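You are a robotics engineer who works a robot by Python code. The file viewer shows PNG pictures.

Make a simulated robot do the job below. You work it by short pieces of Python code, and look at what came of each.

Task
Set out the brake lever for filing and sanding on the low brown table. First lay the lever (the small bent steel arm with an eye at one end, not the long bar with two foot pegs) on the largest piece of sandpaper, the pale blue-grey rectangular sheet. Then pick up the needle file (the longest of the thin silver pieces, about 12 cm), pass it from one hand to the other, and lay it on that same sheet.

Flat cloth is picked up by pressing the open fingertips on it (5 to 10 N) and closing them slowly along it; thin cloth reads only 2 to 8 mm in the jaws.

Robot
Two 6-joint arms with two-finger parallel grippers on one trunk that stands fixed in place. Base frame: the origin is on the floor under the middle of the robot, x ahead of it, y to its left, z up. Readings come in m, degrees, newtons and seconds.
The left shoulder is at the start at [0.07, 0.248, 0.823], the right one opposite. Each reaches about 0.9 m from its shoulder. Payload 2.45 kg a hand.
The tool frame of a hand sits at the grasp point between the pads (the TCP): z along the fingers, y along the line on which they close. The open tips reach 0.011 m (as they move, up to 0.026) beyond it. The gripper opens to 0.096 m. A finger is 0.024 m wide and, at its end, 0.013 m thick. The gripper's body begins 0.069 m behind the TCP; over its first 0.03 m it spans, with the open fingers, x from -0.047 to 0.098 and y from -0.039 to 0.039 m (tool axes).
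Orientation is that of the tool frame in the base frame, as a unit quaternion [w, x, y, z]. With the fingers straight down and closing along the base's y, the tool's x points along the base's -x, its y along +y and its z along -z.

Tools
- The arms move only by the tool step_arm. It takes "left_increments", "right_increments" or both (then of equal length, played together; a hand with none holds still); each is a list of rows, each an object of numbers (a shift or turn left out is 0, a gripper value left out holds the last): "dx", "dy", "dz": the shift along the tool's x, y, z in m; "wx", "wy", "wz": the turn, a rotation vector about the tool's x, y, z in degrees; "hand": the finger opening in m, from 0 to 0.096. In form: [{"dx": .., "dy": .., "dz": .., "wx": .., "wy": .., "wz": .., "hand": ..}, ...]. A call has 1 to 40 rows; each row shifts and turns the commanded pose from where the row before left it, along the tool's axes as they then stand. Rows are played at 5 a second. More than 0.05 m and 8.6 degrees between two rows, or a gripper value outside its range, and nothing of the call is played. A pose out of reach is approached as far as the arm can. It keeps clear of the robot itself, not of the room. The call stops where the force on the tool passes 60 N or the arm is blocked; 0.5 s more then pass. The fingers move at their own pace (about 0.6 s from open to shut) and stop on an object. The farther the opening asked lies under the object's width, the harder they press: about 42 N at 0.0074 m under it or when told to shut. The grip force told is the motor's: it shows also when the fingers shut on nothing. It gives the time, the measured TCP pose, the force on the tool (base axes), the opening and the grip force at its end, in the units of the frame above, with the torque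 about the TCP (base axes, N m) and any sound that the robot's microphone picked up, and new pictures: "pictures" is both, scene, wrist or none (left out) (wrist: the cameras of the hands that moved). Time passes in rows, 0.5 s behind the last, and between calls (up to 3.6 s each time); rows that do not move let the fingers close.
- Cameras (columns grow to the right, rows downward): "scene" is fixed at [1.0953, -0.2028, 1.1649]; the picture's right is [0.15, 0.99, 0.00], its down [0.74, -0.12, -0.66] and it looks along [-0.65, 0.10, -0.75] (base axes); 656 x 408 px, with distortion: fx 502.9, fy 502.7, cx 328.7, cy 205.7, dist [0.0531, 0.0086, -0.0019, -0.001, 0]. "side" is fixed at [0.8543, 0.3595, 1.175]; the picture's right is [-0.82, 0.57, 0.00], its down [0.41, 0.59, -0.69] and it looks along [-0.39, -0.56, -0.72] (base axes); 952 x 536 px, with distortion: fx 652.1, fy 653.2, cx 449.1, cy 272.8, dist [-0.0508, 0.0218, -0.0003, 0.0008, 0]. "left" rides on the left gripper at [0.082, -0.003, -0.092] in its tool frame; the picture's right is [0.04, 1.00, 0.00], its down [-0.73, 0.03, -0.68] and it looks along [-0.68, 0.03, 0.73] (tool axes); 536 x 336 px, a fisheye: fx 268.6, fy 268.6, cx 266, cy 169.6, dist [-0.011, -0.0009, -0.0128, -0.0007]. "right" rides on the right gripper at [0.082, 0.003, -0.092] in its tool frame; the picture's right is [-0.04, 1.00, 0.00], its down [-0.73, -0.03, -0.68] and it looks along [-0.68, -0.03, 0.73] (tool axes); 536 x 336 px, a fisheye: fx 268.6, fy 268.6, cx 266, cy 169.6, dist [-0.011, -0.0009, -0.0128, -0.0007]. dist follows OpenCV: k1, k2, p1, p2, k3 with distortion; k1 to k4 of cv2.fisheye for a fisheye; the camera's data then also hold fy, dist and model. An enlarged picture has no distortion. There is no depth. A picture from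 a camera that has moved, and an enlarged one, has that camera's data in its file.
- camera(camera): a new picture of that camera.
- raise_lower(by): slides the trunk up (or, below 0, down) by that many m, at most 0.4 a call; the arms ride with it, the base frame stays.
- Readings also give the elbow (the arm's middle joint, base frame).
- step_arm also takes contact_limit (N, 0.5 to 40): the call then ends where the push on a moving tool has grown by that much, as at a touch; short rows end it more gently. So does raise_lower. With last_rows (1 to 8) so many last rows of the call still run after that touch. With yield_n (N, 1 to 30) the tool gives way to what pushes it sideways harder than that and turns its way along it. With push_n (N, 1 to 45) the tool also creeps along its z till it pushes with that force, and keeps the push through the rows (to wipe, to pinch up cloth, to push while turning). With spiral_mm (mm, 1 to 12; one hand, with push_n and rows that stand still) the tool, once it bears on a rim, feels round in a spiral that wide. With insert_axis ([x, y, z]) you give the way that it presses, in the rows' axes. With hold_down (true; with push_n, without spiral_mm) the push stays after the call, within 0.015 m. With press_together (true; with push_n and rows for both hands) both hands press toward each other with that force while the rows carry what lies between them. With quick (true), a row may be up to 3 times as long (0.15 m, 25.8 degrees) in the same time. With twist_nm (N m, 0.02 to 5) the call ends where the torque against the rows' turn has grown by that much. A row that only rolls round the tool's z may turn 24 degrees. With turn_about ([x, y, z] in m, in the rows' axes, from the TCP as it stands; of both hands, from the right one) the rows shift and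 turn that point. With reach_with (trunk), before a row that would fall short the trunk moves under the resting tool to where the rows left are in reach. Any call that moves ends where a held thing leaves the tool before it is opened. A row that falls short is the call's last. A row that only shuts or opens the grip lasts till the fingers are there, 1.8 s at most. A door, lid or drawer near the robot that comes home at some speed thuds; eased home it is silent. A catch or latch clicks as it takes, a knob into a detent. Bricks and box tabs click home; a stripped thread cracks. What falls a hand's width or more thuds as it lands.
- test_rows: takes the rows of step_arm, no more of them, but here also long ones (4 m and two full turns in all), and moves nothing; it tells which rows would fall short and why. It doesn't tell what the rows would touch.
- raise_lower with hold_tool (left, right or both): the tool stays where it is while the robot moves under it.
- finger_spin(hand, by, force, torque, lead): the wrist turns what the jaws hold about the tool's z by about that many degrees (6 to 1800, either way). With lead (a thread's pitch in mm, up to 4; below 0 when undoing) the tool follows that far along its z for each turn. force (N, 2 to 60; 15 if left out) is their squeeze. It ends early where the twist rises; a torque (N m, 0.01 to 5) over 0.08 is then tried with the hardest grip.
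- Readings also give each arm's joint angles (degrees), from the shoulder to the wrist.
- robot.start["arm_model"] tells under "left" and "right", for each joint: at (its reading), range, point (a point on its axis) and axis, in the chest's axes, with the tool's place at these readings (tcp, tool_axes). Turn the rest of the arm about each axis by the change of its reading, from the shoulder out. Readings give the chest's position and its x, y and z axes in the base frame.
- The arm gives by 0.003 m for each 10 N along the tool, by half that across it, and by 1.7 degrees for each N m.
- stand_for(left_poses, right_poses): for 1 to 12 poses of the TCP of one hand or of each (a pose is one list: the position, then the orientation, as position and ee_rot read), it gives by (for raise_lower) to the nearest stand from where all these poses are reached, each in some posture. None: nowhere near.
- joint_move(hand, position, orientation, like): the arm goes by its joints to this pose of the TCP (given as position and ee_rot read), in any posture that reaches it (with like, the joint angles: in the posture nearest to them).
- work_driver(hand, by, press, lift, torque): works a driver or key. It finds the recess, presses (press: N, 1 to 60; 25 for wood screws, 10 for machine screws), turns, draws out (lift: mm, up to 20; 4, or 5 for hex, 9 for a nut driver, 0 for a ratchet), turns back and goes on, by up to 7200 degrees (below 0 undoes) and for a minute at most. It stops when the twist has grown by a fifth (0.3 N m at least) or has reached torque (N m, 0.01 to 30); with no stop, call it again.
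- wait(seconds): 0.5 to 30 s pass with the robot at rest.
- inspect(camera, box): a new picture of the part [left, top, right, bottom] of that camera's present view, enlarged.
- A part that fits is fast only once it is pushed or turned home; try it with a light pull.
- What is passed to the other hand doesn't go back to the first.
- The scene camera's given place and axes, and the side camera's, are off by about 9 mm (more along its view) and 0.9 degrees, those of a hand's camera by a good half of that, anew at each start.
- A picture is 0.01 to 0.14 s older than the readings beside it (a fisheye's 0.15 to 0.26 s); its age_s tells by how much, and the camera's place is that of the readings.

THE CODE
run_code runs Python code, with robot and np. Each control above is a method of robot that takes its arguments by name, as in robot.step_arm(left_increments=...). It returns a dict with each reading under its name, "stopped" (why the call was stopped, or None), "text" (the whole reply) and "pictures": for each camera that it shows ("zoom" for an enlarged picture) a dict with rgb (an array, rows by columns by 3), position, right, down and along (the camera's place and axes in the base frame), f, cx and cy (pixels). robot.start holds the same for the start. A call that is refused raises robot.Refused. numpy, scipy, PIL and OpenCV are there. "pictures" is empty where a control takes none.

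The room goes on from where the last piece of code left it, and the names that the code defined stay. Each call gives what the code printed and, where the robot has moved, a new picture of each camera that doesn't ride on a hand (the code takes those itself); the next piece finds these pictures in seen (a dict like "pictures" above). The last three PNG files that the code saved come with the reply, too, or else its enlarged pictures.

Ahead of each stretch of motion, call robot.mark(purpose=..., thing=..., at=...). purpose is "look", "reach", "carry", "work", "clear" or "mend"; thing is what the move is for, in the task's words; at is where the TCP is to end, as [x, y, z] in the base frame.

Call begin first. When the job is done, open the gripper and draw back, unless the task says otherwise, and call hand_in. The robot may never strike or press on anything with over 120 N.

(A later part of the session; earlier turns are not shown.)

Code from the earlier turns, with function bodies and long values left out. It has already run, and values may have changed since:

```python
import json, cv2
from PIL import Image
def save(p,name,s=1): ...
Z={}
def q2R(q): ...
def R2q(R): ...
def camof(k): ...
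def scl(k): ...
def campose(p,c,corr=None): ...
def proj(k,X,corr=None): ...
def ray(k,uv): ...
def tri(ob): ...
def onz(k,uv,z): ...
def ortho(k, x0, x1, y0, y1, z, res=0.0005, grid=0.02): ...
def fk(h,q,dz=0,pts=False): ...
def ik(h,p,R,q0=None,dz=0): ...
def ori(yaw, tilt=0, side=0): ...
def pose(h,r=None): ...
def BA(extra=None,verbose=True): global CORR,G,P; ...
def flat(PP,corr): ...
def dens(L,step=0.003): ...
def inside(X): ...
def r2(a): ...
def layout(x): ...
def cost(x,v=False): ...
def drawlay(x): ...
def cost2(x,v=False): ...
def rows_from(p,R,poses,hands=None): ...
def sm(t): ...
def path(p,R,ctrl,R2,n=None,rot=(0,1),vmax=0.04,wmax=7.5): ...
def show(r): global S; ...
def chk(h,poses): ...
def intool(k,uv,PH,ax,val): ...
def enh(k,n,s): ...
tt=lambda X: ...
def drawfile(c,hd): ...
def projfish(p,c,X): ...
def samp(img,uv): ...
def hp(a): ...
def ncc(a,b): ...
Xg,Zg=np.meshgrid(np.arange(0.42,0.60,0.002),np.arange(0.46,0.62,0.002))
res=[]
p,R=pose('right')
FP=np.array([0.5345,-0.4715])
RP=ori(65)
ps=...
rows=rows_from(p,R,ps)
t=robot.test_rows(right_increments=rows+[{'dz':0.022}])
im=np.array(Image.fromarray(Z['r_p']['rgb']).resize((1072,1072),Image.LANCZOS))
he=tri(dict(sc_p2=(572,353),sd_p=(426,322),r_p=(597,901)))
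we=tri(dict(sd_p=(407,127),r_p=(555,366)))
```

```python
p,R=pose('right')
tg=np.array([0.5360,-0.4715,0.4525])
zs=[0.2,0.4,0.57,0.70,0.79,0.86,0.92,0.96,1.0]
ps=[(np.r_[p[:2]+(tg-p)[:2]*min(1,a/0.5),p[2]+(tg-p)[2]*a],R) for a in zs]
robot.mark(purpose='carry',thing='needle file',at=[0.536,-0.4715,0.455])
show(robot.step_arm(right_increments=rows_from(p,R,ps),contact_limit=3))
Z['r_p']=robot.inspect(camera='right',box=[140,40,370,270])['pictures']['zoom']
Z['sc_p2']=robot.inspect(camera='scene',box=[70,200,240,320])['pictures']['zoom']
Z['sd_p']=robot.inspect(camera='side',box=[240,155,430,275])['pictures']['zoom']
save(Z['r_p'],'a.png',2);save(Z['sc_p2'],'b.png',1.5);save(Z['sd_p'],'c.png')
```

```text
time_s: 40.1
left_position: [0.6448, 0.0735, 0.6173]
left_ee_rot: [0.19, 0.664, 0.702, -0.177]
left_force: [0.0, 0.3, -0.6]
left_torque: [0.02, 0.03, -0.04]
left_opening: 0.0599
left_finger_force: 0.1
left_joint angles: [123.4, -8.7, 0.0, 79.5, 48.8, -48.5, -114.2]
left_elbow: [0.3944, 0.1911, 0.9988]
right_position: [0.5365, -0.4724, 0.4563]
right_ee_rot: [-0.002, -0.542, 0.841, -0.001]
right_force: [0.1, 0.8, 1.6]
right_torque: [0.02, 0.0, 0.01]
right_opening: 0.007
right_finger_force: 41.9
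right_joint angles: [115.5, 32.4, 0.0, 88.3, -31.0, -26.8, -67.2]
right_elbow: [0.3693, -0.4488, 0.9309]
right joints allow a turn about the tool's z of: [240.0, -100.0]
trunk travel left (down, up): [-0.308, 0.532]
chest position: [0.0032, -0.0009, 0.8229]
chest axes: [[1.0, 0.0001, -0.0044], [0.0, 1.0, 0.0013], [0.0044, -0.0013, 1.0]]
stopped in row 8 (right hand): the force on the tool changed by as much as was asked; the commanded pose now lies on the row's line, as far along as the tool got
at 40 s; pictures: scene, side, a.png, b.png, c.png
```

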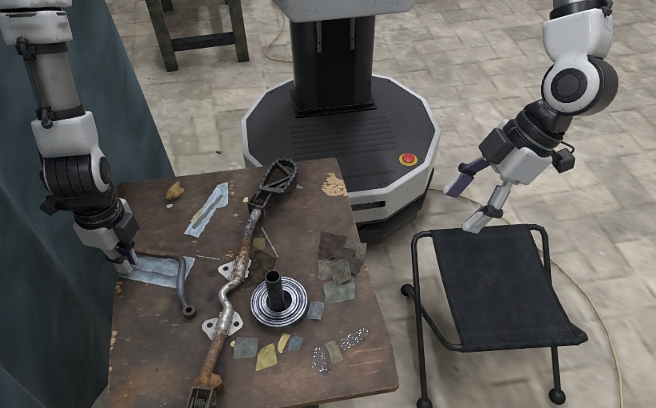

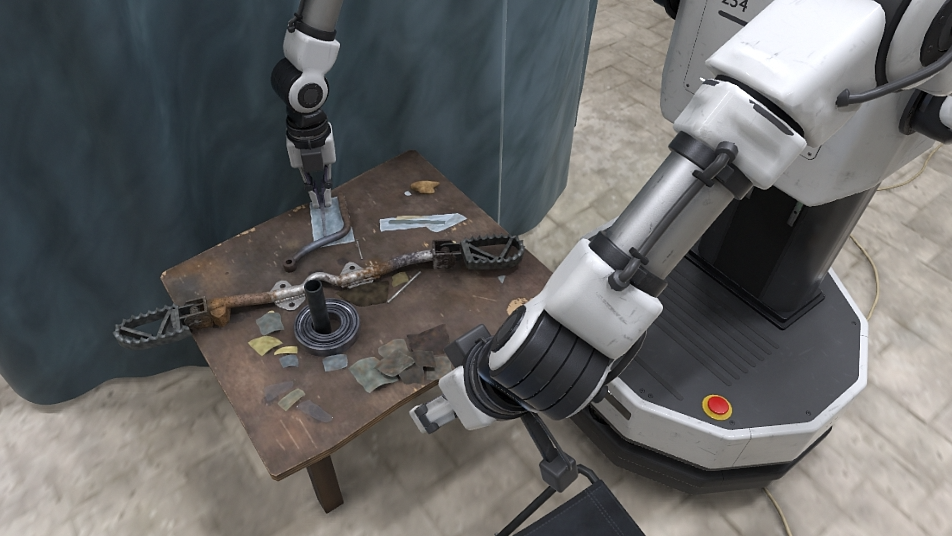

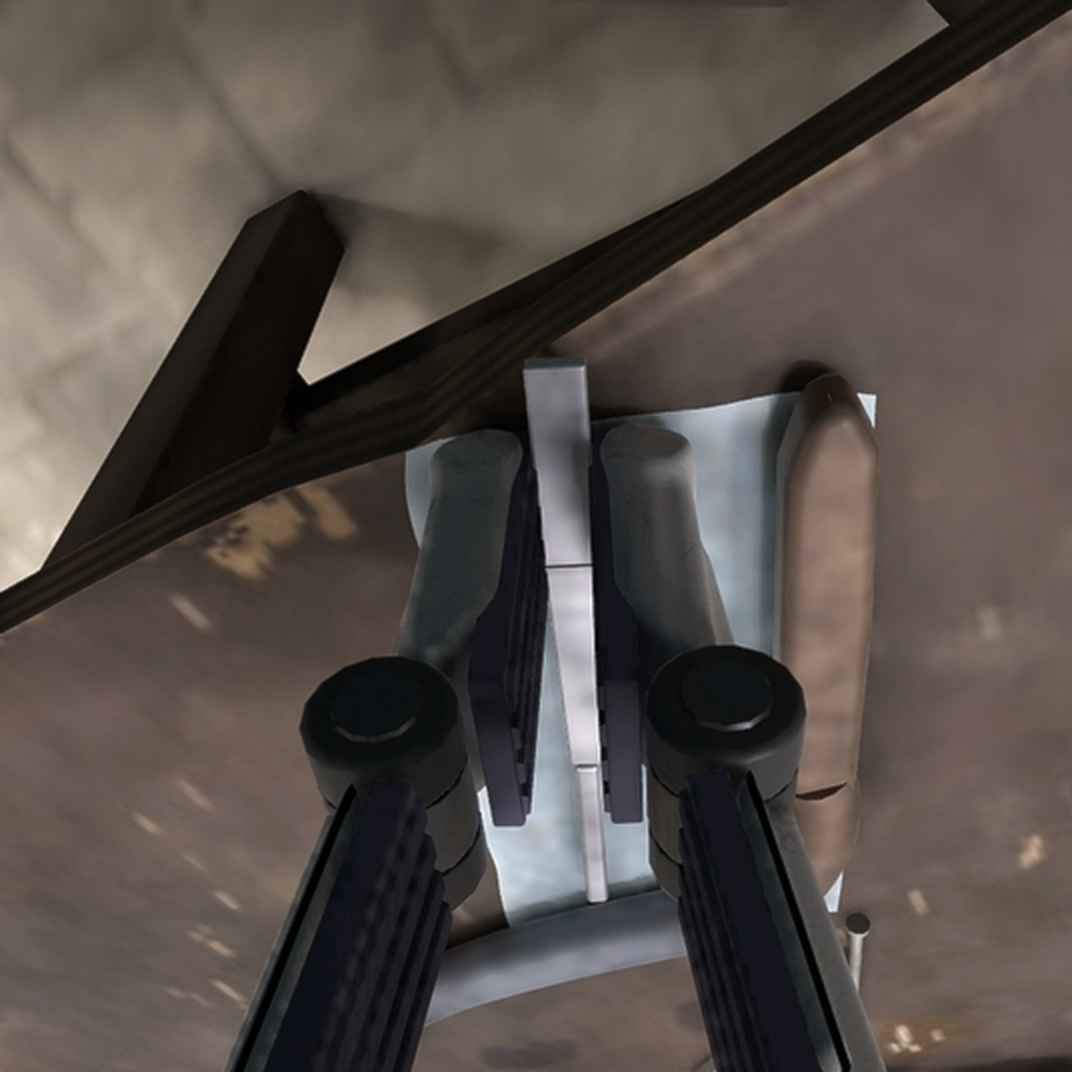

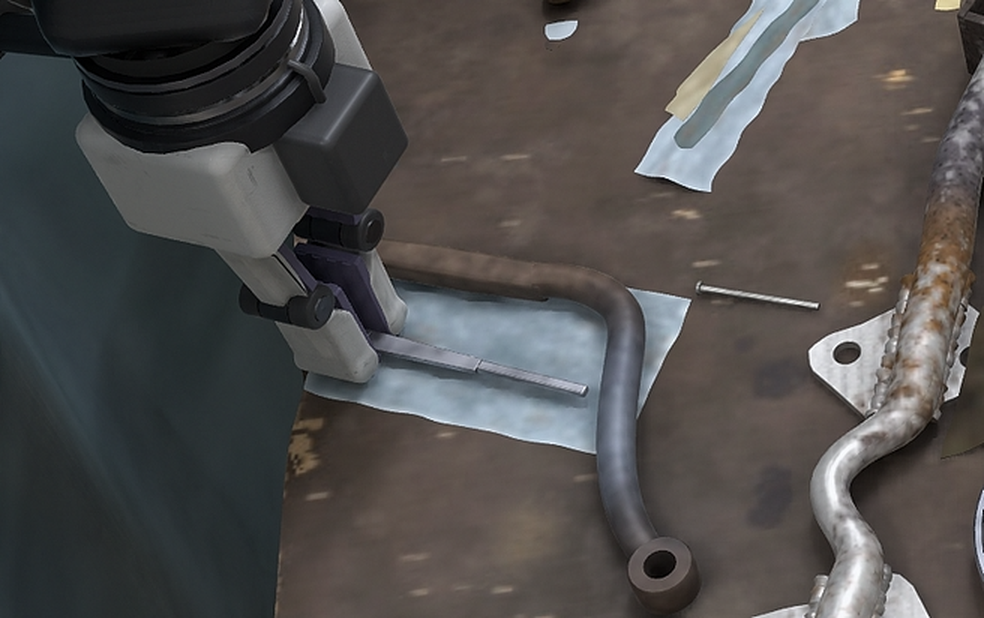

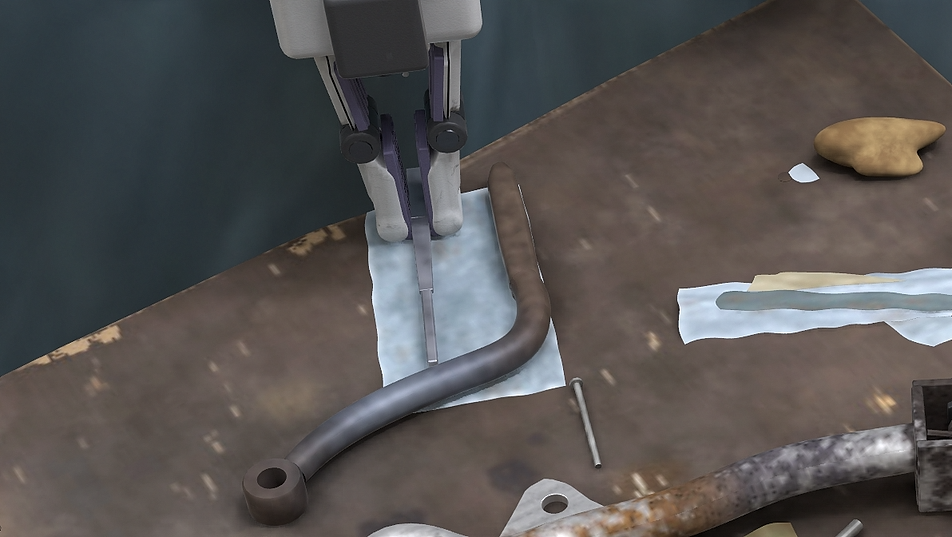

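```python
p,R=pose('right')
tg=np.array([0.50,-0.42,0.63])
p1=p+R@[0,0,-0.0008]
ps=path(p1,R,[p+[0,0,0.07],p+[0,0,0.11],tg],R,n=9)
rows=[{'dz':-0.0008,'hand':0.014},{},{}]+rows_from(p1,R,ps,[None]*4+[0.06]*5)
robot.mark(purpose='clear',thing='needle file',at=tg.tolist())
show(robot.step_arm(right_increments=rows))
Z['sc_e']=robot.inspect(camera='scene',box=[90,210,260,330])['pictures']['zoom']
Z['sd_e']=robot.inspect(camera='side',box=[240,165,430,285])['pictures']['zoom']
Z['sc_all2']=robot.inspect(camera='scene',box=[90,140,410,408])['pictures']['zoom']
save(Z['sc_e'],'a.png',1.5);save(Z['sd_e'],'b.png')
Image.fromarray(np.hstack([ortho(k,0.3,0.84,-0.54,-0.03,0.431,res=0.0006,grid=0) for k in('sc_all','sc_all2')])).save('c.png')
```

```text
time_s: 43.3
left_position: [0.6449, 0.0735, 0.6173]
left_ee_rot: [0.19, 0.664, 0.702, -0.177]
left_force: [0.0, 0.2, -0.7]
left_torque: [-0.03, 0.02, 0.01]
left_opening: 0.0599
left_finger_force: 0.0
left_joint angles: [123.4, -8.7, 0.0, 79.4, 48.7, -48.6, -114.2]
left_elbow: [0.3944, 0.1911, 0.9988]
right_position: [0.4995, -0.4197, 0.6296]
right_ee_rot: [-0.002, -0.538, 0.843, 0.002]
right_force: [-0.6, -1.0, -0.5]
right_torque: [-0.01, -0.04, -0.03]
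right_opening: 0.06
right_finger_force: 0.1
right_joint angles: [144.4, 33.0, 0.0, 107.2, -42.7, -40.8, -50.8]
right_elbow: [0.2777, -0.4508, 1.0596]
right joints allow a turn about the tool's z of: [220.0, -120.0]
trunk travel left (down, up): [-0.308, 0.532]
chest position: [0.0031, -0.001, 0.8229]
chest axes: [[1.0, 0.0, -0.0042], [0.0, 1.0, 0.0013], [0.0042, -0.0013, 1.0]]
at 43 s; pictures: scene, side, a.png, b.png, c.png
```

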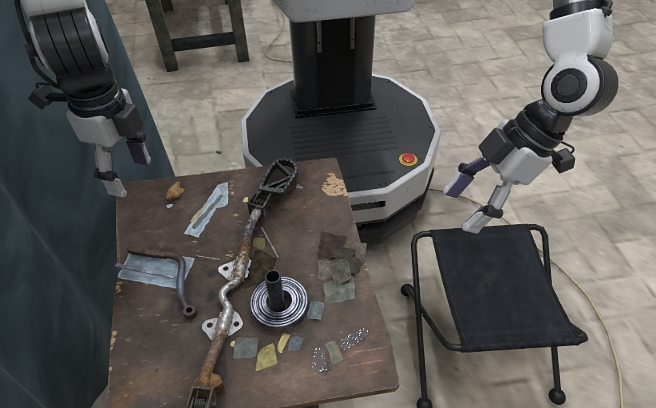

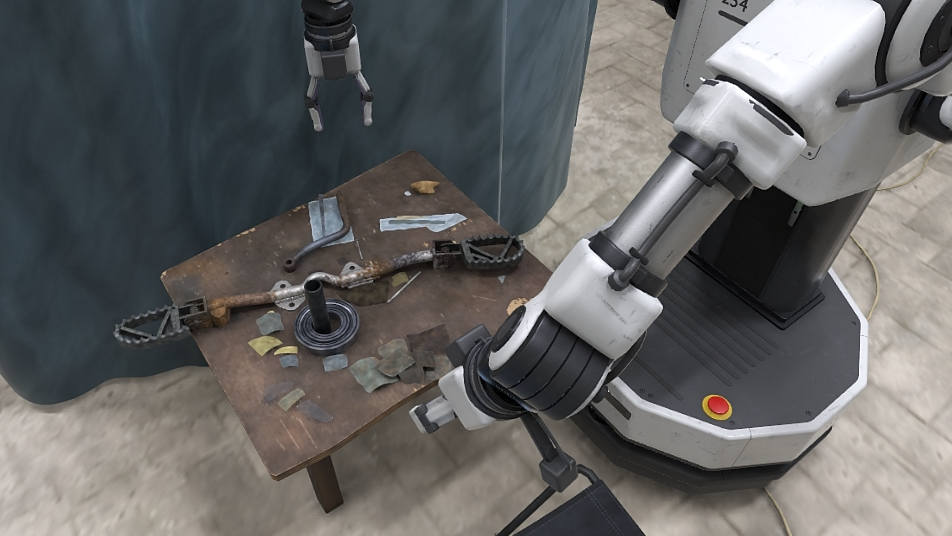

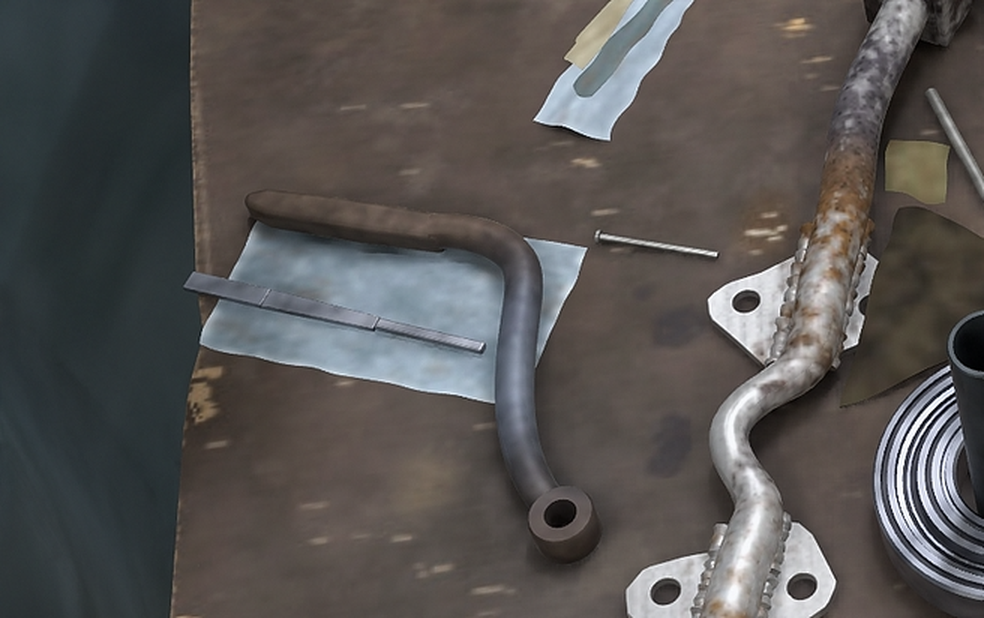

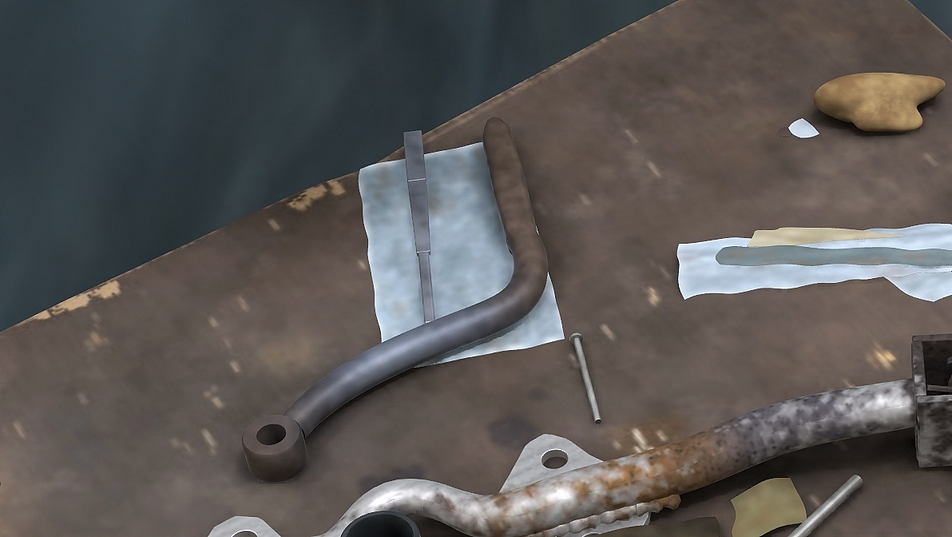

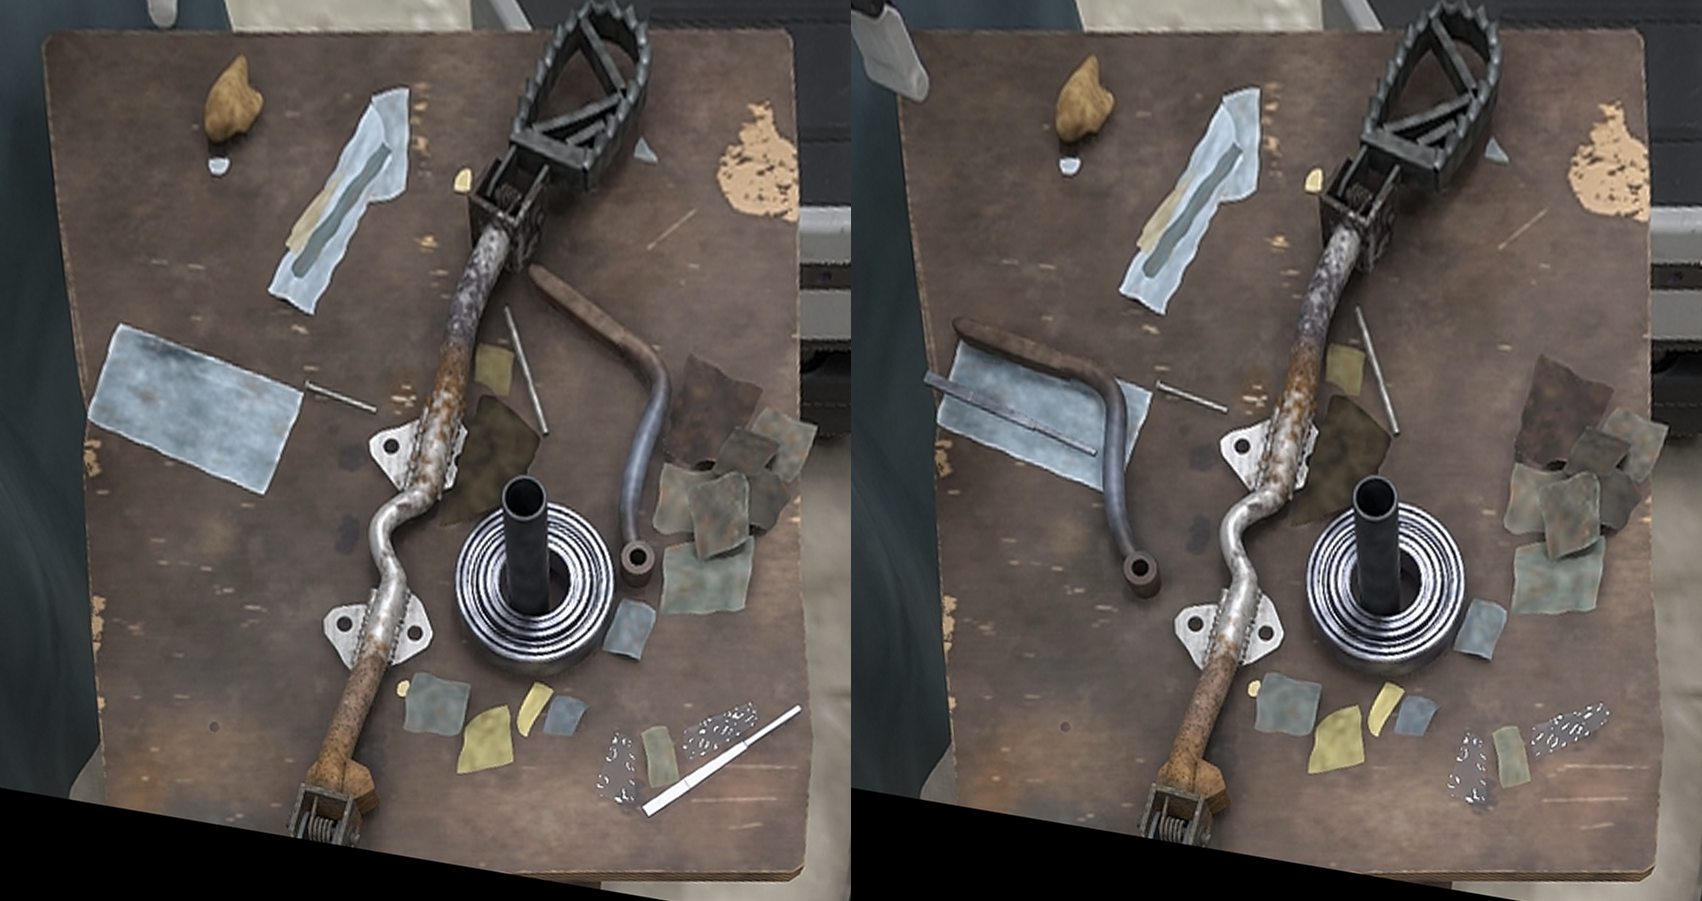

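Request:
hand_in()

```text
Handed in.
```

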